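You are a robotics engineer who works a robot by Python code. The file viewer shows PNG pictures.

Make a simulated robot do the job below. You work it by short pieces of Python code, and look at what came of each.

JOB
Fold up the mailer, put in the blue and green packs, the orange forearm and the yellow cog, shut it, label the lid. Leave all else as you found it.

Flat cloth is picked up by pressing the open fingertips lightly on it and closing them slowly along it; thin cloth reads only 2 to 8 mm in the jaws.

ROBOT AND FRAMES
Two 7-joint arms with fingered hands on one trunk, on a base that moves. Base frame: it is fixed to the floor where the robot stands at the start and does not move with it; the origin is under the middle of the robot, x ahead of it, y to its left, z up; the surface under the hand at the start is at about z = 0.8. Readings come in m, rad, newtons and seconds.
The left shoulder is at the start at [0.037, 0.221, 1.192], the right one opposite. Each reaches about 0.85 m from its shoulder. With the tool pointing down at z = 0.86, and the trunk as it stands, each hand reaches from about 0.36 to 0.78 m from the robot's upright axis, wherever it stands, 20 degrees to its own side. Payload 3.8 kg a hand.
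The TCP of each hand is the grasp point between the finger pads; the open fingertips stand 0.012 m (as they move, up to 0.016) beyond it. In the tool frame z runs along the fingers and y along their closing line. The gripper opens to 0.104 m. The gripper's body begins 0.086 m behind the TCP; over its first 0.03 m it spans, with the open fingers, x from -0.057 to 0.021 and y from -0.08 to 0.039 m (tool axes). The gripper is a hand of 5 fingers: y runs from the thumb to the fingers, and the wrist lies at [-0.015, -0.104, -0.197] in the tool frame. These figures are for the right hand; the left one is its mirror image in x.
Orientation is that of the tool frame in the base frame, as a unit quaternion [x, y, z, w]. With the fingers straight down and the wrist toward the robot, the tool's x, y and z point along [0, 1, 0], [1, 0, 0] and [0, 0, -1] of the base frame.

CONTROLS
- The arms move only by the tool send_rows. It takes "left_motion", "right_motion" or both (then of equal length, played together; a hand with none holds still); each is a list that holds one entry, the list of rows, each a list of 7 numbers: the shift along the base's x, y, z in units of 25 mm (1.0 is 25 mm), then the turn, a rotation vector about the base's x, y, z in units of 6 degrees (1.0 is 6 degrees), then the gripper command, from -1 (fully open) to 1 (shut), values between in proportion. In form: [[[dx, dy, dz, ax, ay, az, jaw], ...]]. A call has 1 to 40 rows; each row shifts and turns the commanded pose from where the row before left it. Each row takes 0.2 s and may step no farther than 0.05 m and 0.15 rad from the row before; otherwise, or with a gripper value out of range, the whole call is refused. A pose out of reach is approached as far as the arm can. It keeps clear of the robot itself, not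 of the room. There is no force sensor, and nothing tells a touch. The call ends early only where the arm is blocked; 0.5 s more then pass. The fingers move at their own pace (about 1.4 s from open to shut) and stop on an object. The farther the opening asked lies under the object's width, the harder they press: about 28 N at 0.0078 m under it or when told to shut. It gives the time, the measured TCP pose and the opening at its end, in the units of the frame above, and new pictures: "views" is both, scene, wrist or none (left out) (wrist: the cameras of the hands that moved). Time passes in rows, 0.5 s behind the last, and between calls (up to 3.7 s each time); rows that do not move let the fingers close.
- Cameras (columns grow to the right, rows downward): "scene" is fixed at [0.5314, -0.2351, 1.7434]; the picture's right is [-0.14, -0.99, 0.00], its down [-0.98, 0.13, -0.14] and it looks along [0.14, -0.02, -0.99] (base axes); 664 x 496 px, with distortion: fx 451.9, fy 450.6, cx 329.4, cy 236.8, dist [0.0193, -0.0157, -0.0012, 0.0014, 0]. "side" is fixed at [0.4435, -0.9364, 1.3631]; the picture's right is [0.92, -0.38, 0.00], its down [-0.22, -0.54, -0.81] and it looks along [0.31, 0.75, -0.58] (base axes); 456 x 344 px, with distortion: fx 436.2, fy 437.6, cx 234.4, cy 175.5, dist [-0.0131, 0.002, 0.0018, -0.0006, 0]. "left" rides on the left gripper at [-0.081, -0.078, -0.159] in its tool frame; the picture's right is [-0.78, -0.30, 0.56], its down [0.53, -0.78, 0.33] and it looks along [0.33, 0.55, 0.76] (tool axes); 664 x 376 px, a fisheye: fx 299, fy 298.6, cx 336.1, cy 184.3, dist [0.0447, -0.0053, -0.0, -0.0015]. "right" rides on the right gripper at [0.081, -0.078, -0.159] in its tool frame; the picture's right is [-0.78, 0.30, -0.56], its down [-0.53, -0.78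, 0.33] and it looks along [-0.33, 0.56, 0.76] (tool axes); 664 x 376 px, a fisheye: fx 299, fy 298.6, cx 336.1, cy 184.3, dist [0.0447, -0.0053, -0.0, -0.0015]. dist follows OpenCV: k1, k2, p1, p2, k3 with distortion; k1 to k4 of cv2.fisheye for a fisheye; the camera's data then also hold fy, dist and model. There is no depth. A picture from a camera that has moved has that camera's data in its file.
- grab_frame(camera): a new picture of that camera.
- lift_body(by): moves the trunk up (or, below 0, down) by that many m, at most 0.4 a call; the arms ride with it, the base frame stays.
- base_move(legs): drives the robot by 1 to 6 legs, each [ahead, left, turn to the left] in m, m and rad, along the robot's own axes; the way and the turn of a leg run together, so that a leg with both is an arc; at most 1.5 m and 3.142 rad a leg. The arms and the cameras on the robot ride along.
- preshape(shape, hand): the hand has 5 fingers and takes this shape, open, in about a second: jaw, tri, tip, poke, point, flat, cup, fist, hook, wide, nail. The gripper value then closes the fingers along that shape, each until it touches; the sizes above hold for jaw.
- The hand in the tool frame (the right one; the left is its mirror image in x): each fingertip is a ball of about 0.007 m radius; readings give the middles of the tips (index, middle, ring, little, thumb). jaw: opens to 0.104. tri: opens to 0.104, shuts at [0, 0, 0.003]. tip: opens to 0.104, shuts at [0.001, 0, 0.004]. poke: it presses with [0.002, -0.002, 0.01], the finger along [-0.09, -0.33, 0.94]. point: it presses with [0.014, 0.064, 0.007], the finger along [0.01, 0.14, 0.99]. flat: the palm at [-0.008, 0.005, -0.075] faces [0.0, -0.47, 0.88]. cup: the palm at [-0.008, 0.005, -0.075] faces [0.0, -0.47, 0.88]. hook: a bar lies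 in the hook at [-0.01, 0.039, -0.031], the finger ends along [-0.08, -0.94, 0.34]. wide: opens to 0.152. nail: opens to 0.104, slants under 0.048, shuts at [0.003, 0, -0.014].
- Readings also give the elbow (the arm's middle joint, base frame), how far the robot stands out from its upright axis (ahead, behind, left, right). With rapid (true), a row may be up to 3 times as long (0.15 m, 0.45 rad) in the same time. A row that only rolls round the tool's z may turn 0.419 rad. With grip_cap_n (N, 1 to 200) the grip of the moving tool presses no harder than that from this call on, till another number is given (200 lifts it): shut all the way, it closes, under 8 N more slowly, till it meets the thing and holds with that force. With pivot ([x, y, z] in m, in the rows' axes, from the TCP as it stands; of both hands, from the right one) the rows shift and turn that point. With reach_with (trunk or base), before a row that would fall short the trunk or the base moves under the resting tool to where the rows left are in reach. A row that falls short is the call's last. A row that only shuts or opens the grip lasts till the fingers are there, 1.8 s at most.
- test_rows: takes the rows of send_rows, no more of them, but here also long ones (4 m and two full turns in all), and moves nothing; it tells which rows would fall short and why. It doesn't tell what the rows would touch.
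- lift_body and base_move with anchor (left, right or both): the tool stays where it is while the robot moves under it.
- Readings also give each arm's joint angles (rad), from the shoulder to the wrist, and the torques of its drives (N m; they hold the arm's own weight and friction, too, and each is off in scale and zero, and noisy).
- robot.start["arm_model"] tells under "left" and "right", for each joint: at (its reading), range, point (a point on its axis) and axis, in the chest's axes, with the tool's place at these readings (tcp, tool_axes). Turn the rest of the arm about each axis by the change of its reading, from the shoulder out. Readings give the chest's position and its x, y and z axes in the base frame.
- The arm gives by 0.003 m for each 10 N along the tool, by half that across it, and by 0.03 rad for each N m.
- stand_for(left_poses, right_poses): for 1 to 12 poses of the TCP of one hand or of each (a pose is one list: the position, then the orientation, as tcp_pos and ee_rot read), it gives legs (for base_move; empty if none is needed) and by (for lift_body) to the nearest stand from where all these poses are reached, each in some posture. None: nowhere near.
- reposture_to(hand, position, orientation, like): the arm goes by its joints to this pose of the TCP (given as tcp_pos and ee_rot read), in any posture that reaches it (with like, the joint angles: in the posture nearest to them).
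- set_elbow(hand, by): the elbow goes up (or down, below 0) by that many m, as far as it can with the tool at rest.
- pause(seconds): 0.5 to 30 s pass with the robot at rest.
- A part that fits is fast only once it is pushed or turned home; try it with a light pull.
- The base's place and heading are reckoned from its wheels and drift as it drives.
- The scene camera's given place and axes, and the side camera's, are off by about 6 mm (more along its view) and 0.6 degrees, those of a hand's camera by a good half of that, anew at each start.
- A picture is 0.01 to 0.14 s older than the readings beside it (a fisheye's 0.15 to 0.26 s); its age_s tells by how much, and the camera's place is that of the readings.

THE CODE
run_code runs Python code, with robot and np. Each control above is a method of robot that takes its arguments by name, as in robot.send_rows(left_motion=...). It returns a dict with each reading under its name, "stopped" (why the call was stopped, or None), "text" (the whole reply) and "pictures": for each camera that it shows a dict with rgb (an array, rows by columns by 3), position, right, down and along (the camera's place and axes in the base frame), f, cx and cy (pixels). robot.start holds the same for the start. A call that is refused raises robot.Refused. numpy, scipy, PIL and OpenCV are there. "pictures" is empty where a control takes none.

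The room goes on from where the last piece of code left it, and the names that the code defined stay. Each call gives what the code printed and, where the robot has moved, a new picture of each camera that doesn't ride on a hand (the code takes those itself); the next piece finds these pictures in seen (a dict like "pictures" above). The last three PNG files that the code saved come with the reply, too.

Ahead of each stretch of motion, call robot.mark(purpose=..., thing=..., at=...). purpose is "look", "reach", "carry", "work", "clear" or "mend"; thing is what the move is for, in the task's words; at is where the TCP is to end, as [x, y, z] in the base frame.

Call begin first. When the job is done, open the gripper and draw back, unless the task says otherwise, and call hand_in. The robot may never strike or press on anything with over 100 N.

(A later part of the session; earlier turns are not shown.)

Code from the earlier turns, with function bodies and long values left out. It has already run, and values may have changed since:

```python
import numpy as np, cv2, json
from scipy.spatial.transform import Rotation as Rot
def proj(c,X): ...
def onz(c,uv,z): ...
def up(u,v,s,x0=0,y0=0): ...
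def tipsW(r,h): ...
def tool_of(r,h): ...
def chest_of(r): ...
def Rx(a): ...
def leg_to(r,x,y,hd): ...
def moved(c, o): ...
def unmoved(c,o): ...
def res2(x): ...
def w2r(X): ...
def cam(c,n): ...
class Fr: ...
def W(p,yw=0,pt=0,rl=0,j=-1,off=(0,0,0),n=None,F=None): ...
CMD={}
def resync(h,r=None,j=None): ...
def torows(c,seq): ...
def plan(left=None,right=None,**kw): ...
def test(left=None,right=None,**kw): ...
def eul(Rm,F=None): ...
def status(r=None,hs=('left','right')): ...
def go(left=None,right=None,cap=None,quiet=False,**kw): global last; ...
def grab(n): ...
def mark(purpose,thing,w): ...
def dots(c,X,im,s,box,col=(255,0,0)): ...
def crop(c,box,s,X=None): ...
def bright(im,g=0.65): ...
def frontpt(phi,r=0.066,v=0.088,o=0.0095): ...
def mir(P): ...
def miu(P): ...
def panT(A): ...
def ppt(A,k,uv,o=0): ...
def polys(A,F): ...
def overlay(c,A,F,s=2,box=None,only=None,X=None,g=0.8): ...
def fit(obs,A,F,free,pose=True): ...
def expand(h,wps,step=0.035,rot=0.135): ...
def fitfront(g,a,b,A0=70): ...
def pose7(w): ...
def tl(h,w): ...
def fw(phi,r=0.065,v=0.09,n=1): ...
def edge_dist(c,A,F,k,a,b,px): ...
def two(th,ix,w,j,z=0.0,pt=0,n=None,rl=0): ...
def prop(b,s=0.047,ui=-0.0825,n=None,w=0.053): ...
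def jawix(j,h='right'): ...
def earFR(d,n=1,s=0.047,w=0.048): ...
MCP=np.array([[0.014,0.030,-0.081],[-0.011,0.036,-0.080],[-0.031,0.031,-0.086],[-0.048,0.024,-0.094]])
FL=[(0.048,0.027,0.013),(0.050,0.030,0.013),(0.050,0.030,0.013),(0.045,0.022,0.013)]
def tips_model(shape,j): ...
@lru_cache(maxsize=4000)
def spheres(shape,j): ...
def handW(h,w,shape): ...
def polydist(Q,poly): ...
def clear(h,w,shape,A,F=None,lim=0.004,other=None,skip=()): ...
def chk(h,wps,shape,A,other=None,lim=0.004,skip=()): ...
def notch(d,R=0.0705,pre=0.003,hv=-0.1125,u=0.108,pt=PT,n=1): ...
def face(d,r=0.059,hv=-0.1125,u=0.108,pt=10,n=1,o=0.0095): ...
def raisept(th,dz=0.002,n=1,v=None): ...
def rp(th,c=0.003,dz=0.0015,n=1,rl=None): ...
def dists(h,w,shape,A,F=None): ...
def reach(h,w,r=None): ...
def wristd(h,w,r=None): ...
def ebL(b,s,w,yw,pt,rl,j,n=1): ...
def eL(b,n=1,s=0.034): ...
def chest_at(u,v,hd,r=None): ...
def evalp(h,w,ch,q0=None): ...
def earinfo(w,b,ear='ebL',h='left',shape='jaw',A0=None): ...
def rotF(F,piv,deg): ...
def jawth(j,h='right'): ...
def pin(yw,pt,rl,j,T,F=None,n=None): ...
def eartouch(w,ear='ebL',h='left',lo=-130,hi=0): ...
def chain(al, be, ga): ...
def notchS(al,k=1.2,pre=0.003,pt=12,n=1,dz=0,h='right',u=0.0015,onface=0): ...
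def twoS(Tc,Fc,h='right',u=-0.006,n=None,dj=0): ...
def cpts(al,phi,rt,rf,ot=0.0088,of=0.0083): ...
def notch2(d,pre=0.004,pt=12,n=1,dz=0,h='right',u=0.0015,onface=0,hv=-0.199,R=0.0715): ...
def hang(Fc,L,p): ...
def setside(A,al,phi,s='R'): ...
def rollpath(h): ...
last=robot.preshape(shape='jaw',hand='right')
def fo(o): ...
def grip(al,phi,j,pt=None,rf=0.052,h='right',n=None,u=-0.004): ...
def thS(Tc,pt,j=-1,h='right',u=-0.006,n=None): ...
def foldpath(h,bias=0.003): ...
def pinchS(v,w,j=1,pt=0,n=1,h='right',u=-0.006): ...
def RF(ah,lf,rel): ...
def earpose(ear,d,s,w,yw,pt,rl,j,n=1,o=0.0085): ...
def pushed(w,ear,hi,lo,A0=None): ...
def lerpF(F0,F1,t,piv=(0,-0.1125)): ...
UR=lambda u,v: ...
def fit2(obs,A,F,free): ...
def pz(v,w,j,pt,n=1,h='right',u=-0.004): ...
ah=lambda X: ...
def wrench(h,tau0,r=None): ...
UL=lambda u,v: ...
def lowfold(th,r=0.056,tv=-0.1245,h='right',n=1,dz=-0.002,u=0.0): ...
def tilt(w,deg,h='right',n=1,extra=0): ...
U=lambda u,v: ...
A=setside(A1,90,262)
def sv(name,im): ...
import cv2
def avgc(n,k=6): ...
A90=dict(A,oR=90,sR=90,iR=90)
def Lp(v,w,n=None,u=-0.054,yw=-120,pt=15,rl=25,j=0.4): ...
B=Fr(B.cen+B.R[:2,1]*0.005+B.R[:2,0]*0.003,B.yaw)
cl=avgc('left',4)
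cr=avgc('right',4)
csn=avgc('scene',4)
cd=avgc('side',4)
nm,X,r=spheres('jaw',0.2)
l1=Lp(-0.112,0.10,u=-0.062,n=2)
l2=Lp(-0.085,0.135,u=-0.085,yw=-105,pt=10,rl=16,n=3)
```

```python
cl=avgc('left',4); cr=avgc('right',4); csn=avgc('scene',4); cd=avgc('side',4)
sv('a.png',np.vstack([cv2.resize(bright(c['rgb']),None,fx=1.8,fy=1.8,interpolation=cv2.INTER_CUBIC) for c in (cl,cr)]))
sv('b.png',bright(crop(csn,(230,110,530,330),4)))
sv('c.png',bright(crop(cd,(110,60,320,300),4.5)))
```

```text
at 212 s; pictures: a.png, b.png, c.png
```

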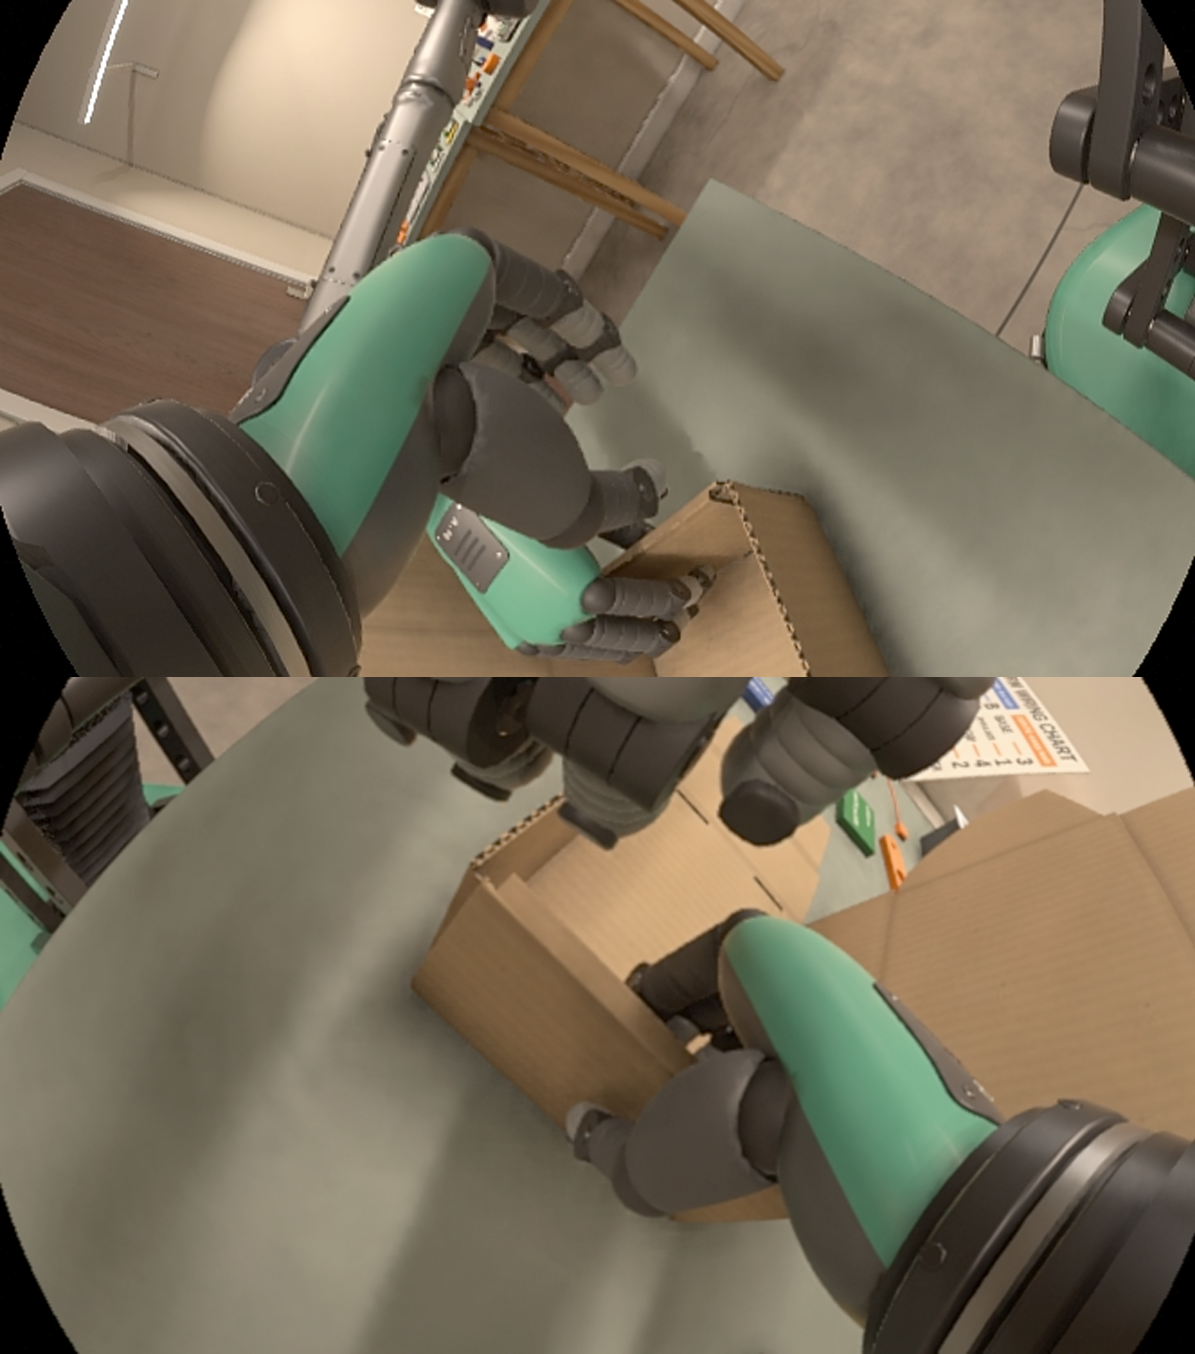

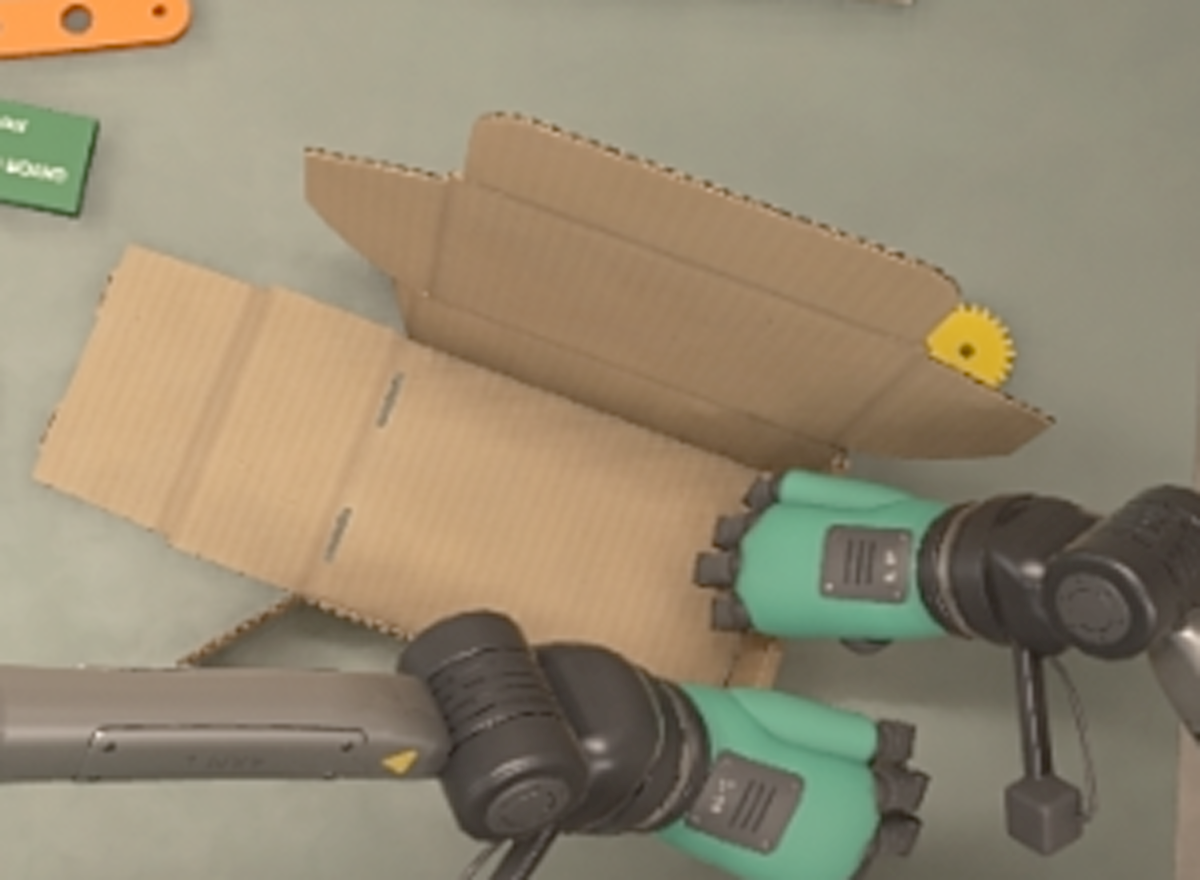

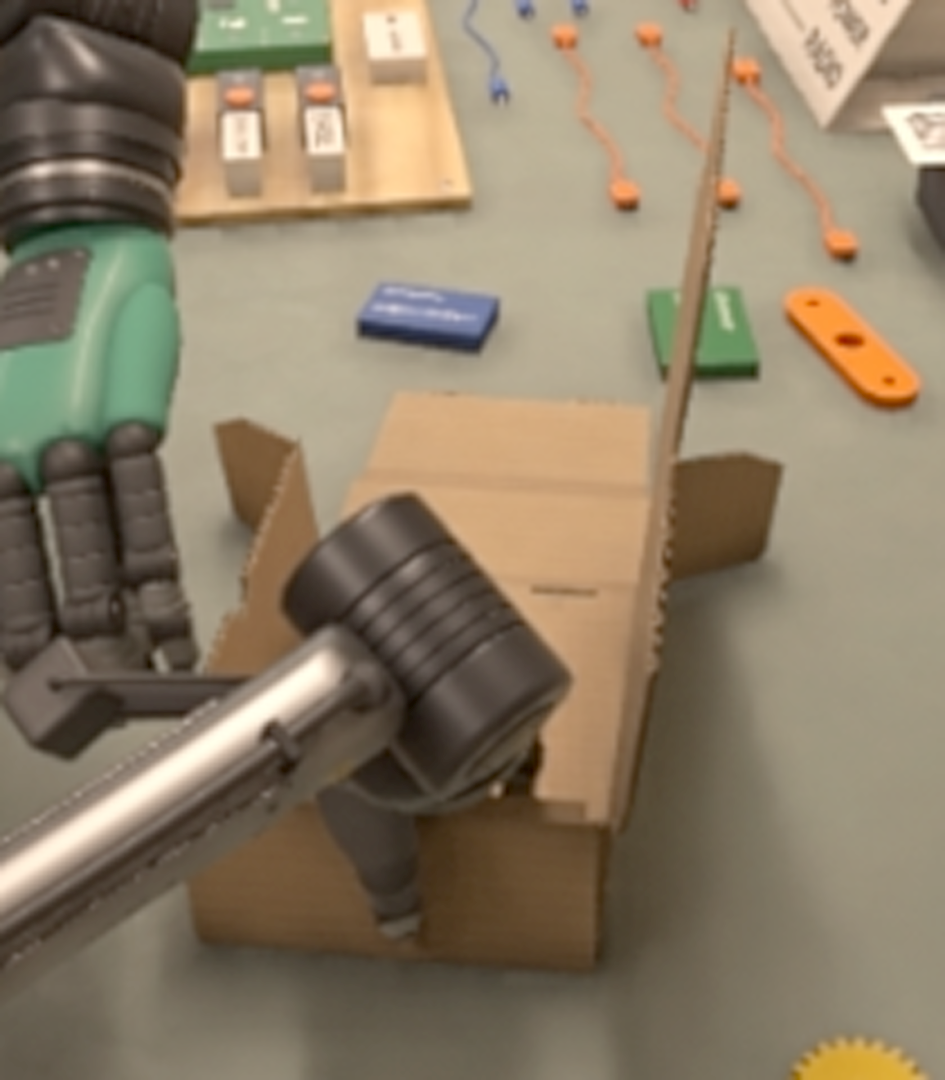

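```python
S=lambda u,v:up(u,v,4,230,110); D=lambda u,v:up(u,v,4.5,110,60)
Lc=lambda u,v:up(u,v,1.8); Rc=lambda u,v:up(u,v-677,1.8)
obs=[(csn,'base',(0.0395,0.109),S(390,399)),(csn,'base',(-0.0395,0.109),S(338,533)),
(csn,'dL',(0.286,0.1045),S(447,178)),(csn,'dR',(0.286,-0.1045),S(928,358)),(csn,'dL',(0.2645,0.17),S(306,151)),(csn,'dR',(0.2645,-0.17),S(1053,418)),
(csn,'front',(-0.149,0.1125),S(300,597)),
(cd,'oR',(-0.0755,-0.1165),D(200,941)),(cd,'oR',(0.0755,-0.1165),D(596,968)),(cd,'base',(0.0395,0.109),D(564,591)),(cd,'front',(-0.149,0.1125),D(297,443)),
(cr,'oR',(-0.0755,-0.1165),Rc(412,986)),(cr,'oR',(-0.0755,-0.191),Rc(486,881)),(cr,'front',(-0.149,-0.1125),Rc(473,864)),(cr,'base',(0.0395,0.109),Rc(768,893)),(cr,'base',(-0.0395,0.109),Rc(694,807))]
A2,B2=fit2(obs,dict(A,oR=90),Fr(B.cen,B.yaw-0.2),['front','back','oR'])
sv('a.png',bright(crop(cl,(320,250,460,376),8)))
sv('b.png',overlay(cl,dict(A2,sR=65,iR=115),B2,8,(320,250,460,376),only=['sR','iR','front','oR']))
sv('c.png',np.hstack([bright(crop(cr,(240,90,400,230),4.5)),overlay(cr,dict(A2,sR=65,iR=115),B2,4.5,(240,90,400,230),only=['sR','front','oR'])]))
```

```text
cen [ 0.6354 -0.3353] yaw -28.22 {'front': 83.8, 'back': 84.6, 'oR': 92.2, 'roll': 0.2} res [ 0.7 -0.4  0.5  0.5  1.   0.9 -1.  -1.3 -0.1 -0.2  0.4  0.8 -0.4 -0.7  0.1  0.3  1.   1.4  0.2  0.3 -0.1 -1.  -0.8 -0.6  0.6  0.7  0.4 -0.6  0.4 -0.2 -1.2
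 -0.9]
at 212 s; pictures: a.png, b.png, c.png
```

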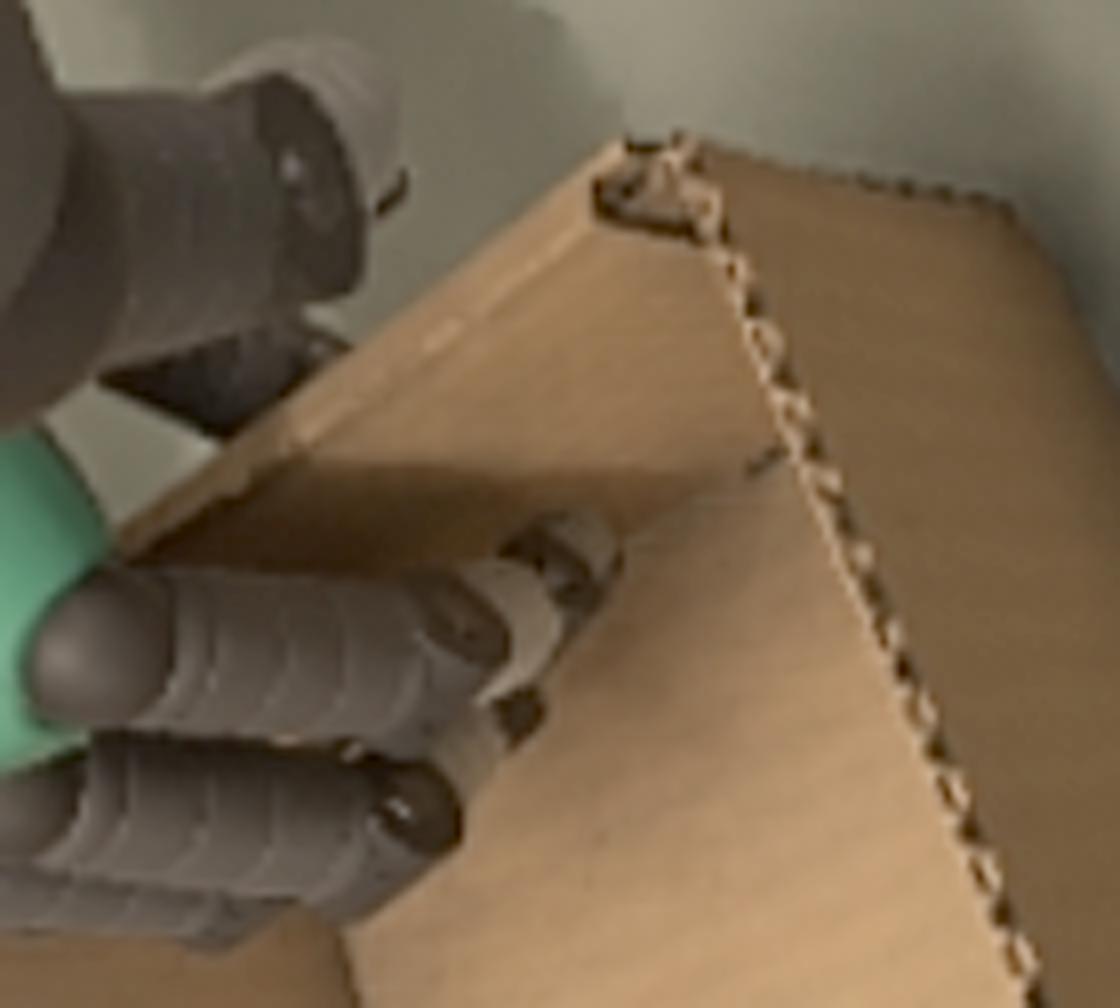

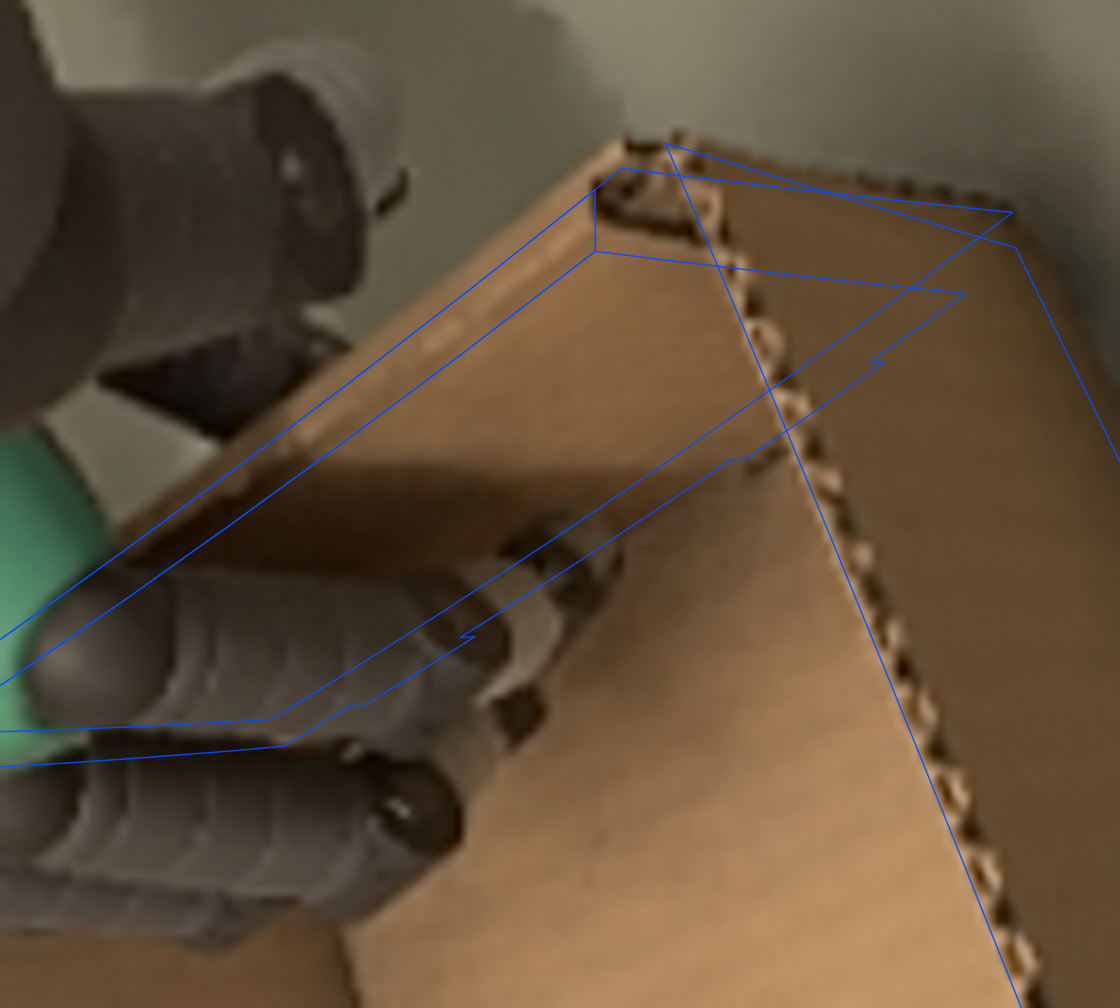

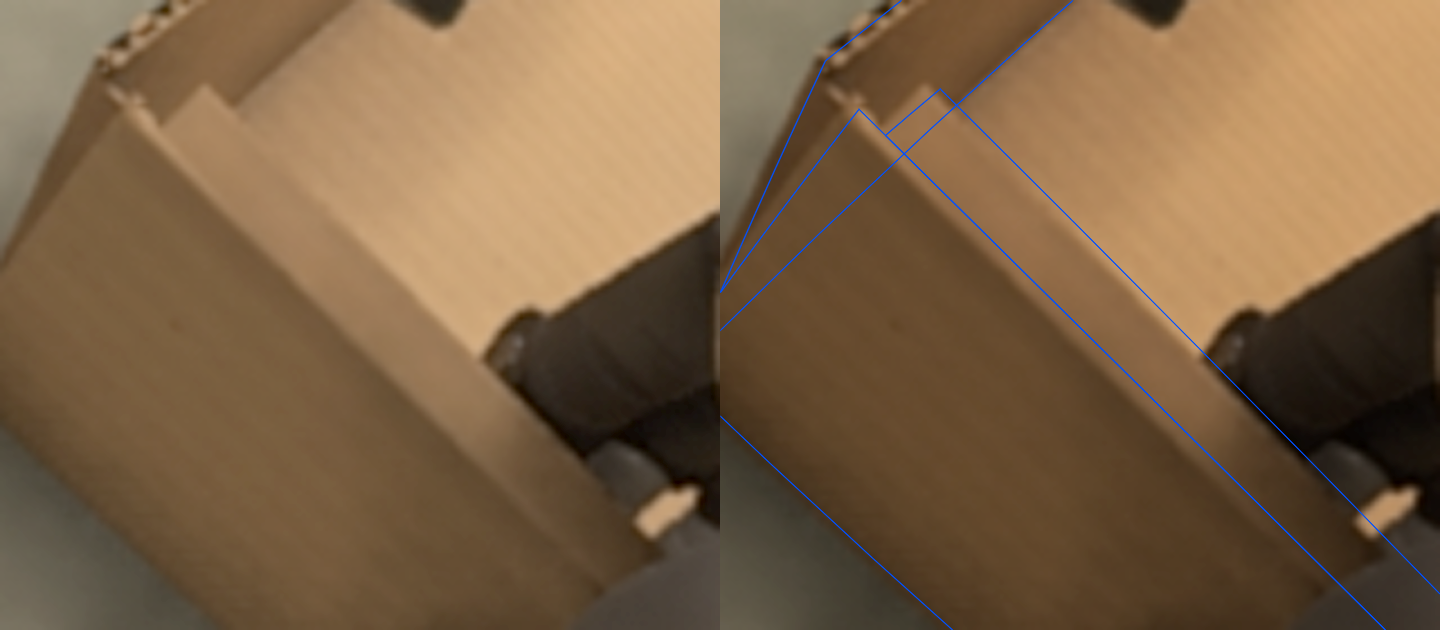

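```python
mark('reach','mailer right side wall top (fist to press it)',B.w((-0.055,-0.112,0.1)))
last=robot.preshape(shape='fist',hand='left'); CMD['left']['j']=-1
print(last['left_fingertips'],last['left_grip_width'],last['stopped']); status()
cl=avgc('left',3); cr=avgc('right',3); csn=avgc('scene',3); cd=avgc('side',4)
sv('a.png',np.vstack([cv2.resize(bright(c['rgb']),None,fx=1.8,fy=1.8,interpolation=cv2.INTER_CUBIC) for c in (cl,cr)]))
sv('b.png',bright(crop(csn,(230,110,530,380),4)))
sv('c.png',bright(crop(cd,(60,60,280,300),4.5)))
```

```text
[[-0.0063, -0.0048, -0.0566], [0.0089, -0.0085, -0.0522], [0.0247, -0.0099, -0.0589], [0.0373, -0.0114, -0.0616], [-0.0212, 0.0214, -0.0201]] 0.0001 None
left fist tcp [-0.0927 -0.1073  0.1418] ypr [-105.2   10.1   15.9] err mm [ 0. -1.  0.] deg [-0.   0.1 -0.3] w 0.0001
   idx [-0.1092 -0.0876  0.1929] mid [-0.093  -0.0891  0.1922] thumb [-0.1232 -0.1172  0.1586] | tool idx [-0.0063, -0.0048, -0.0566] th [-0.0212, 0.0214, -0.0201]
   q [2.049, 0.342, -2.169, 1.95, -0.717, 0.22, 2.014] tau [13.46, 2.57, 6.54, -2.73, 0.0, -0.84, 0.13] elbow [-0.16  0.31  0.48]
right jaw tcp [-0.0014 -0.1184  0.0315] ypr [89.8 -1.8 -0. ] err mm [-0.4  0.1  0.5] deg [ 0.2 -0.  -0.2] w 0.0098
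   idx [-0.0081 -0.1043  0.0265] mid [ 0.0094 -0.107   0.0288] thumb [-0.0002 -0.1248  0.0305] | tool idx [0.0068, 0.0142, 0.0045] th [-0.0012, -0.0064, 0.0012]
   q [0.803, 0.822, -0.901, 1.691, 1.513, -1.213, -0.951] tau [11.67, 5.34, 6.08, 2.56, 0.52, 0.37, -0.05] elbow [-0.26 -0.41  0.24]
at 214 s; pictures: scene, side, a.png, b.png, c.png
```

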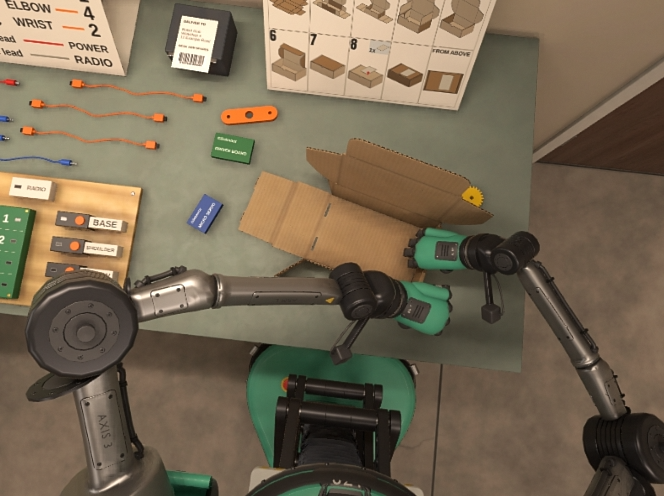

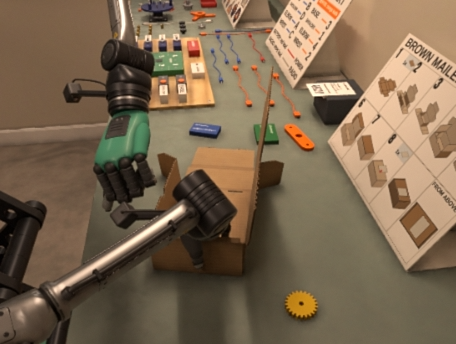

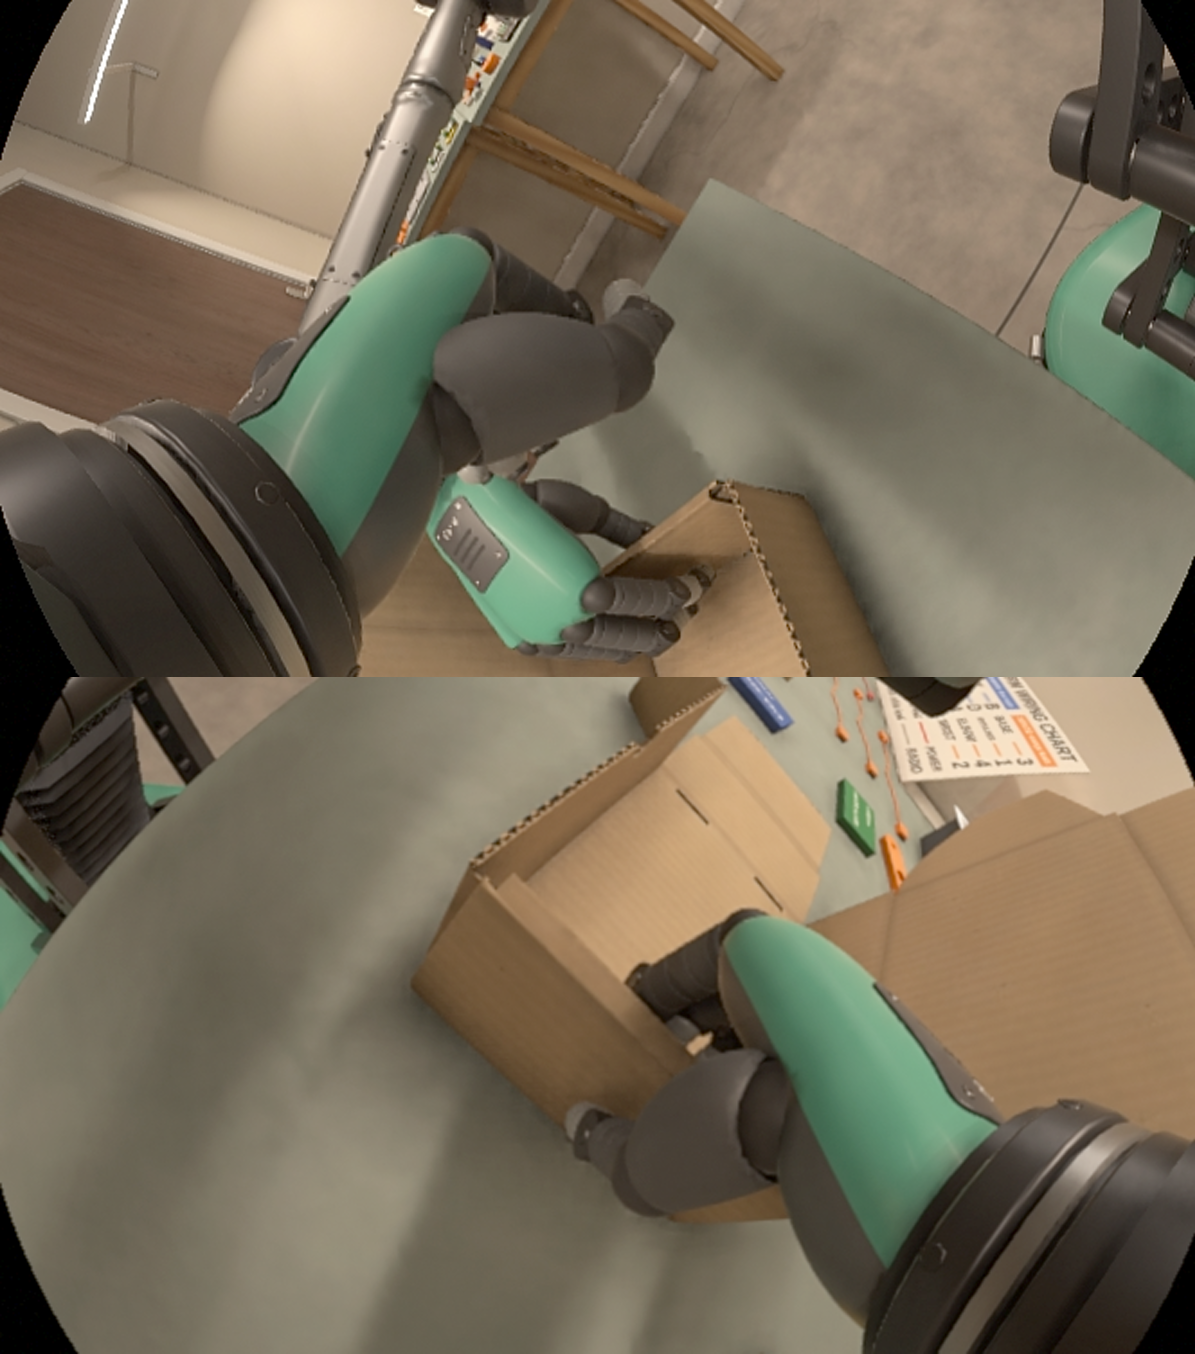

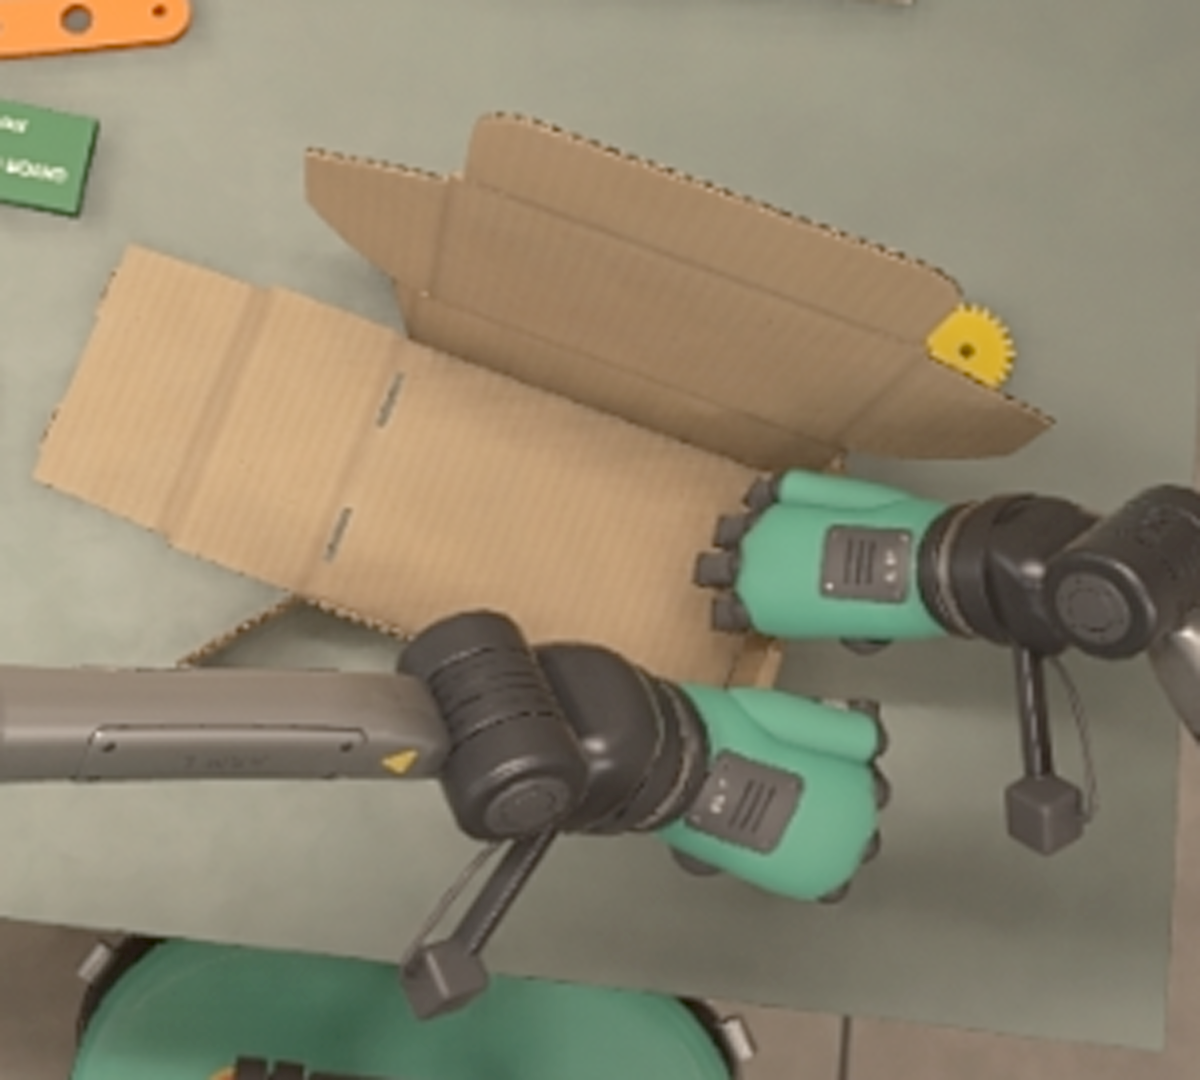

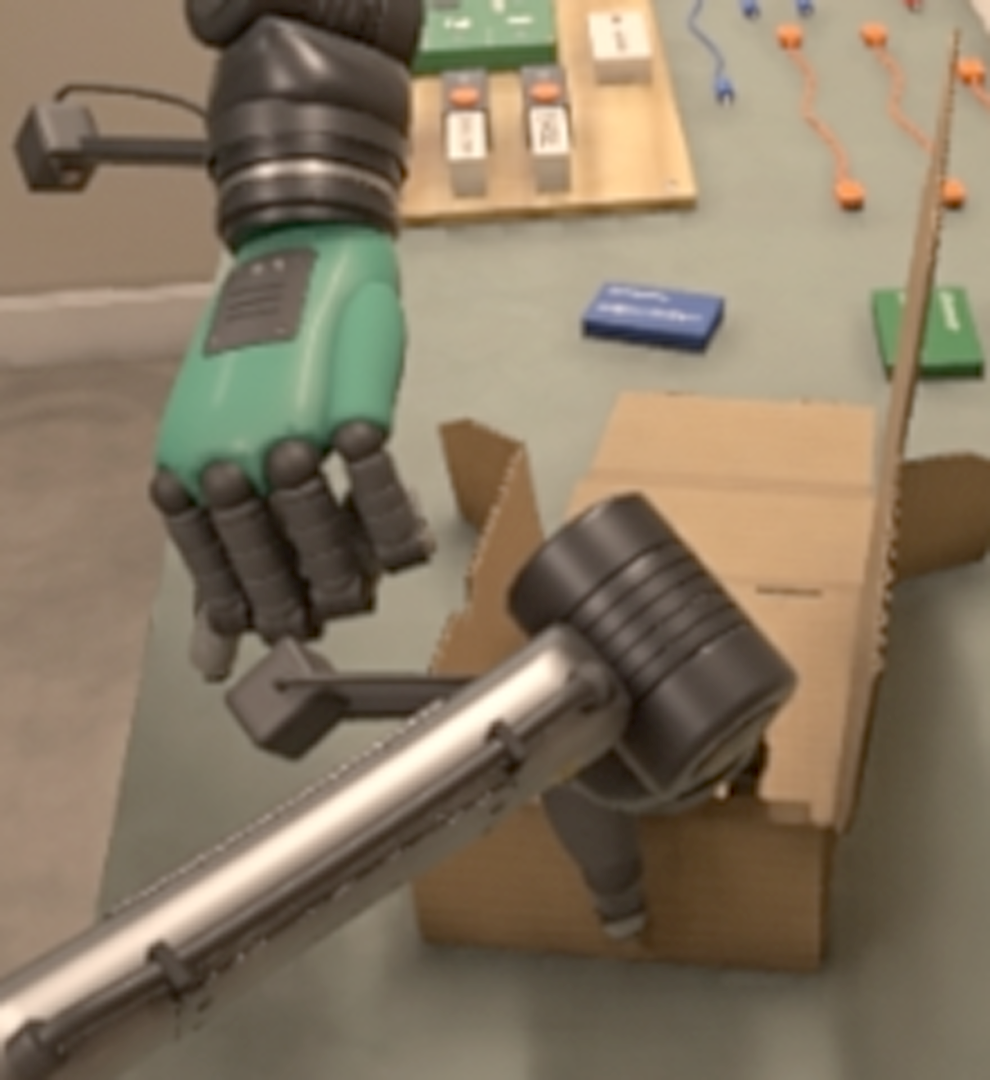

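```python
print(MCP,FL)
def ray(c,uv):
    p=onz(c,uv,0.0); p=np.array(p).reshape(-1)[:3]; d=p-np.array(c['position']); return np.array(c['position']),d/np.linalg.norm(d)
print(cd.keys())
```

```text
[[ 0.014  0.03  -0.081]
 [-0.011  0.036 -0.08 ]
 [-0.031  0.031 -0.086]
 [-0.048  0.024 -0.094]] [(0.048, 0.027, 0.013), (0.05, 0.03, 0.013), (0.05, 0.03, 0.013), (0.045, 0.022, 0.013)]
dict_keys(['position', 'right', 'down', 'along', 'f', 'cx', 'cy', 'fy', 'dist', 'model', 'age_s', 'rgb'])
at 214 s; pictures: none, as the robot has not moved
```

```python
import linecache,re
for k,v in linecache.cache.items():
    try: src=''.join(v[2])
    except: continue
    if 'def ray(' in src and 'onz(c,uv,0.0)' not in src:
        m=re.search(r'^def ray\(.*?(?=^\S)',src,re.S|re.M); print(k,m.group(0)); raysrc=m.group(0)
exec(raysrc)
pL,RL=tool_of(last,'left'); RL=RL.as_matrix()
def on_toolx(c,px,x):
    d=RL.T@ray(c,px)[0]; o=RL.T@(c['position']-pL); t=(x-o[0])/d[0]; return o+t*d
def on_tooly(c,px,y):
    d=RL.T@ray(c,px)[0]; o=RL.T@(c['position']-pL); t=(y-o[1])/d[1]; return o+t*d
D=lambda u,v:up(u,v,4.5,60,60)
print('thumb proj',(proj(cd,tipsW(last,'left')[4])-[60,60]+.5)*4.5)
for n,px in [('idx',(228,612)),('mid',(283,618)),('ring',(340,592)),('lit',(405,548)),('thumbtip',(212,660)),('mcpI',(168,490)),('mcpM',(222,483)),('mcpR',(292,462)),('mcpL',(358,440))]:
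    print(n,[on_tooly(cd,D(*px),y).round(4).tolist() for y in (0.01,0.02,0.03)])
```

```text
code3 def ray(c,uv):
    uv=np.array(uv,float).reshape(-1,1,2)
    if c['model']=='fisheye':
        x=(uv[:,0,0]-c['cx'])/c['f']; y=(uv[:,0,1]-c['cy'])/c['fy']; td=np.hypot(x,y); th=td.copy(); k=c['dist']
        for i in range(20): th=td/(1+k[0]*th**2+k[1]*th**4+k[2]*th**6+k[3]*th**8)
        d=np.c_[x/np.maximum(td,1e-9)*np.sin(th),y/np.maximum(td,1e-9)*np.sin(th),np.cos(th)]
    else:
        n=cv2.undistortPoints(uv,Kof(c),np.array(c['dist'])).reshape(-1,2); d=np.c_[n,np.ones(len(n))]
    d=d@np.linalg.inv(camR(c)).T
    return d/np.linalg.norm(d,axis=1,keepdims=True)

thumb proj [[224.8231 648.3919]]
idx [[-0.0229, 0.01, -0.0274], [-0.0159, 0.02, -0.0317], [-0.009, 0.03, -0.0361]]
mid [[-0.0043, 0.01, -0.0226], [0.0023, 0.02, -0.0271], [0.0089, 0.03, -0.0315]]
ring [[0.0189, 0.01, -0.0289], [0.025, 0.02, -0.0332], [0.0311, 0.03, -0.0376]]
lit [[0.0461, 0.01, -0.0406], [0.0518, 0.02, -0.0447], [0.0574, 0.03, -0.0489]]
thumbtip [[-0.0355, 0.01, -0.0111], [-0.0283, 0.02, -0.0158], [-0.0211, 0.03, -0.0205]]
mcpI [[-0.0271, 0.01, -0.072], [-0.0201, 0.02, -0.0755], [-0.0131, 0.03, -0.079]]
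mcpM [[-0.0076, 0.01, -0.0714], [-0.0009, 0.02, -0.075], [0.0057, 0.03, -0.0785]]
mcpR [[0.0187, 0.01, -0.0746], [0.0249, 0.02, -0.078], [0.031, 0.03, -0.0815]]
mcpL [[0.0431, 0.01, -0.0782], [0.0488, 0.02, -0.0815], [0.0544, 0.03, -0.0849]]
at 214 s; pictures: none, as the robot has not moved
```

```python
_tm=tips_model
FIST=np.array([[0.0063,-0.0048,-0.0566],[-0.0089,-0.0085,-0.0522],[-0.0247,-0.0099,-0.0589],[-0.0373,-0.0114,-0.0616],[0.0212,0.0214,-0.0201]])
def tips_model(shape,j): return FIST.copy() if shape=='fist' else _tm(shape,j)
spheres.cache_clear()
nm,X,r=spheres('fist',-1.0)
print([(a,b.round(3).tolist()) for a,b in zip(nm,X) if a in('midM',)])
def KN(h): return np.array([0.009 if h=='left' else -0.009,0.023,-0.029])
def fistp(u,v,w,yw=0,pt=5,rl=0,n=None,h='left'): return W((u,v,w),yw,pt,rl,j=-1,off=KN(h),n=n)
print('knuckle now',B.b(pL+RL@KN('left')))
def turn(w,deg,n=None,c=None):
    Rm=Rot.from_euler('z',deg,degrees=True).as_matrix(); c=w['p'] if c is None else c
    return dict(p=c+Rm@(w['p']-c),R=Rm@w['R'],j=w['j'],n=n,off=np.zeros(3))
R0p=dict(CMD['right'])
Rpath=[turn(R0p,13,4),turn(R0p,13,1),turn(R0p,0,3)]
Lpath=[fistp(-0.11,-0.105,0.16,-70,8,10,n=5),fistp(-0.10,-0.105,0.14,-30,6,3,n=5),fistp(-0.066,-0.1115,0.108,-5,5,0,n=4)]
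sq=plan(Lpath+[fistp(-0.056,-0.1115,0.089,-5,5,0,n=2)],Rpath)
for i,(a,b) in enumerate(zip(sq['left'],sq['right'])):
    print(i,clear('left',a,'fist',A90,other=(dict(b,j=0.85),'jaw'),lim=0.01))
test(left=Lpath,right=Rpath)
q=None
for w in Lpath:
    e=evalp('left',w,chest_of(last),q); q=e[3]; print(np.round(e[0],4),round(e[1],2),e[2],e[4].round(2),round(wristd('left',w),3))
```

```text
[('midM', [-0.009, 0.019, -0.033]), ('midM', [-0.009, 0.009, -0.035]), ('midM', [-0.009, -0.001, -0.037]), ('midM', [-0.009, -0.01, -0.039])]
knuckle now [-0.0976 -0.1242  0.1756]
0 []
1 []
2 []
3 []
4 []
5 []
6 []
7 []
8 []
9 []
10 []
11 []
12 []
13 []
14 ['OTHER palm/palm 17']
15 ['front:midM 10', 'efR:midP 8', 'oR:midP 8', 'sR:midP 7', 'iR:midP 7', 'OTHER palm/palm 9']
14 rows: every row is in reach
left fingertips at the last pose, as now bent (base frame): [[0.488, -0.415, 0.933], [0.492, -0.4, 0.928], [0.495, -0.385, 0.934], [0.498, -0.373, 0.937], [0.51, -0.44, 0.898]]
right fingertips at the last pose, as now bent (base frame): [[0.579, -0.423, 0.826], [0.595, -0.43, 0.829], [0.61, -0.438, 0.832], [0.625, -0.441, 0.844], [0.581, -0.444, 0.83]]
0.0 0.29 3 [-0.16  0.32  0.46] 0.329
0.0 0.35 3 [-0.19  0.29  0.23] 0.345
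0.0 0.25 5 [-0.25  0.22  0.16] 0.41
at 214 s; pictures: scene, side
```

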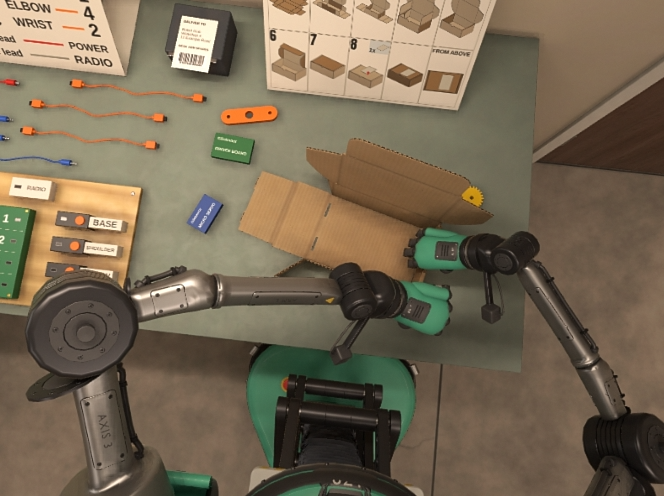

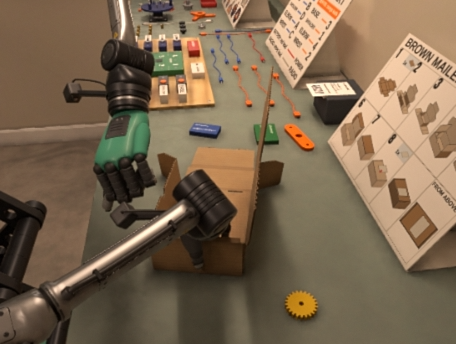

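```python
for yw in (-25,-15,-5):
    for pt in (5,10,14):
        w=fistp(-0.059,-0.1115,0.084,yw,pt,0); e=evalp('left',w,chest_of(last),q)
        print(yw,pt,[c for c in clear('left',w,'fist',A90,other=(dict(R0p,j=0.85),'jaw'),lim=0.004)],round(e[1],2),e[2],e[4].round(2))
```

```text
-25 5 ['efR:midP 3', 'oR:midP 4', 'sR:midP 2', 'iR:midP 2', 'OTHER palm/palm 11'] 0.55 3 [-0.26  0.26  0.16]
-25 10 ['front:midM 2', 'efR:midP 3', 'oR:midP 3', 'sR:midP 1', 'iR:midP 1', 'OTHER palm/palm 15'] 0.53 3 [-0.28  0.27  0.14]
-25 14 ['front:midM 1', 'efR:midP 2', 'oR:midP 3', 'sR:midP 1', 'iR:midP 1', 'OTHER palm/palm 19'] 0.52 3 [-0.29  0.27  0.14]
-15 5 ['efR:midP 3', 'oR:midP 3', 'sR:midP 2', 'iR:midP 2', 'OTHER palm/palm 11'] 0.44 5 [-0.27  0.24  0.15]
-15 10 ['front:midM 2', 'efR:midP 2', 'oR:midP 3', 'sR:midP 1', 'iR:midP 1', 'OTHER palm/palm 15'] 0.51 5 [-0.29  0.24  0.14]
-15 14 ['front:midM 1', 'efR:midP 2', 'oR:midP 3', 'sR:midP 1', 'iR:midP 1', 'OTHER palm/palm 19'] 0.54 1 [-0.3   0.24  0.13]
-5 5 ['efR:midP 3', 'oR:midP 3', 'sR:midP 2', 'iR:midP 2', 'OTHER palm/palm 11'] 0.34 5 [-0.28  0.21  0.14]
-5 10 ['front:midM 2', 'efR:midP 2', 'oR:midP 3', 'sR:midP 1', 'iR:midP 1', 'OTHER palm/palm 16'] 0.39 5 [-0.29  0.21  0.13]
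-5 14 ['front:midM 1', 'efR:midP 2', 'oR:midP 2', 'sR:midP 1', 'iR:midP 1', 'OTHER palm/palm 19'] 0.44 1 [-0.31  0.21  0.13]
at 214 s; pictures: none, as the robot has not moved
```

```python
Lpath=[fistp(-0.105,-0.112,0.155,-70,8,9,n=5),fistp(-0.085,-0.1115,0.125,-35,5,2,n=5),fistp(-0.062,-0.1115,0.104,-25,5,0,n=2)]
sq=plan(Lpath,Rpath)
print([clear('left',a,'fist',A90,other=(dict(b,j=0.85),'jaw'),lim=0.01) for a,b in zip(sq['left'],sq['right'])])
mark('mend','mailer (turn it back square; fist over the right wall top)',Lpath[-1])
go(left=Lpath,right=Rpath)
cl=avgc('left',3); cr=avgc('right',3); csn=avgc('scene',3); cd=avgc('side',4)
sv('a.png',np.vstack([cv2.resize(bright(c['rgb']),None,fx=1.8,fy=1.8,interpolation=cv2.INTER_CUBIC) for c in (cl,cr)]))
```

```text
[[], [], [], [], [], [], [], [], [], [], [], ['OTHER palm/palm 19']]
t 217.0 12 rows
left fist tcp [-0.0832 -0.1114  0.0737] ypr [-24.9   5.4  -0.1] err mm [ 1.1 -0.4  0.6] deg [-0.2 -0.3  0.1] w 0.096
   idx [-0.0952 -0.1115  0.131 ] mid [-0.0905 -0.0976  0.13  ] thumb [-0.0771 -0.1361  0.095 ] | tool idx [-0.0052, -0.0054, -0.0581] th [-0.0199, 0.0178, -0.0197]
   q [2.126, -0.127, -2.283, 1.993, 0.752, -0.873, 2.145] tau [12.72, 4.52, 4.65, -3.28, -0.75, -0.67, 0.15] elbow [-0.16  0.18  0.5 ]
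right jaw tcp [-0.0012 -0.1189  0.0321] ypr [90.  -1.8 -0. ] err mm [-0.2 -0.4  1.1] deg [ 0.2 -0.  -0. ] w 0.0073
   idx [-0.0109 -0.107   0.0282] mid [ 0.0084 -0.1088  0.0293] thumb [-0.0022 -0.1263  0.0313] | tool idx [0.0097, 0.012, 0.0035] th [0.001, -0.0073, 0.001]
   q [0.798, 0.815, -0.901, 1.682, 1.511, -1.215, -0.96] tau [11.89, 5.38, 6.01, 2.54, 0.57, 0.46, 0.01] elbow [-0.26 -0.41  0.24]
at 217 s; pictures: scene, side, a.png
```

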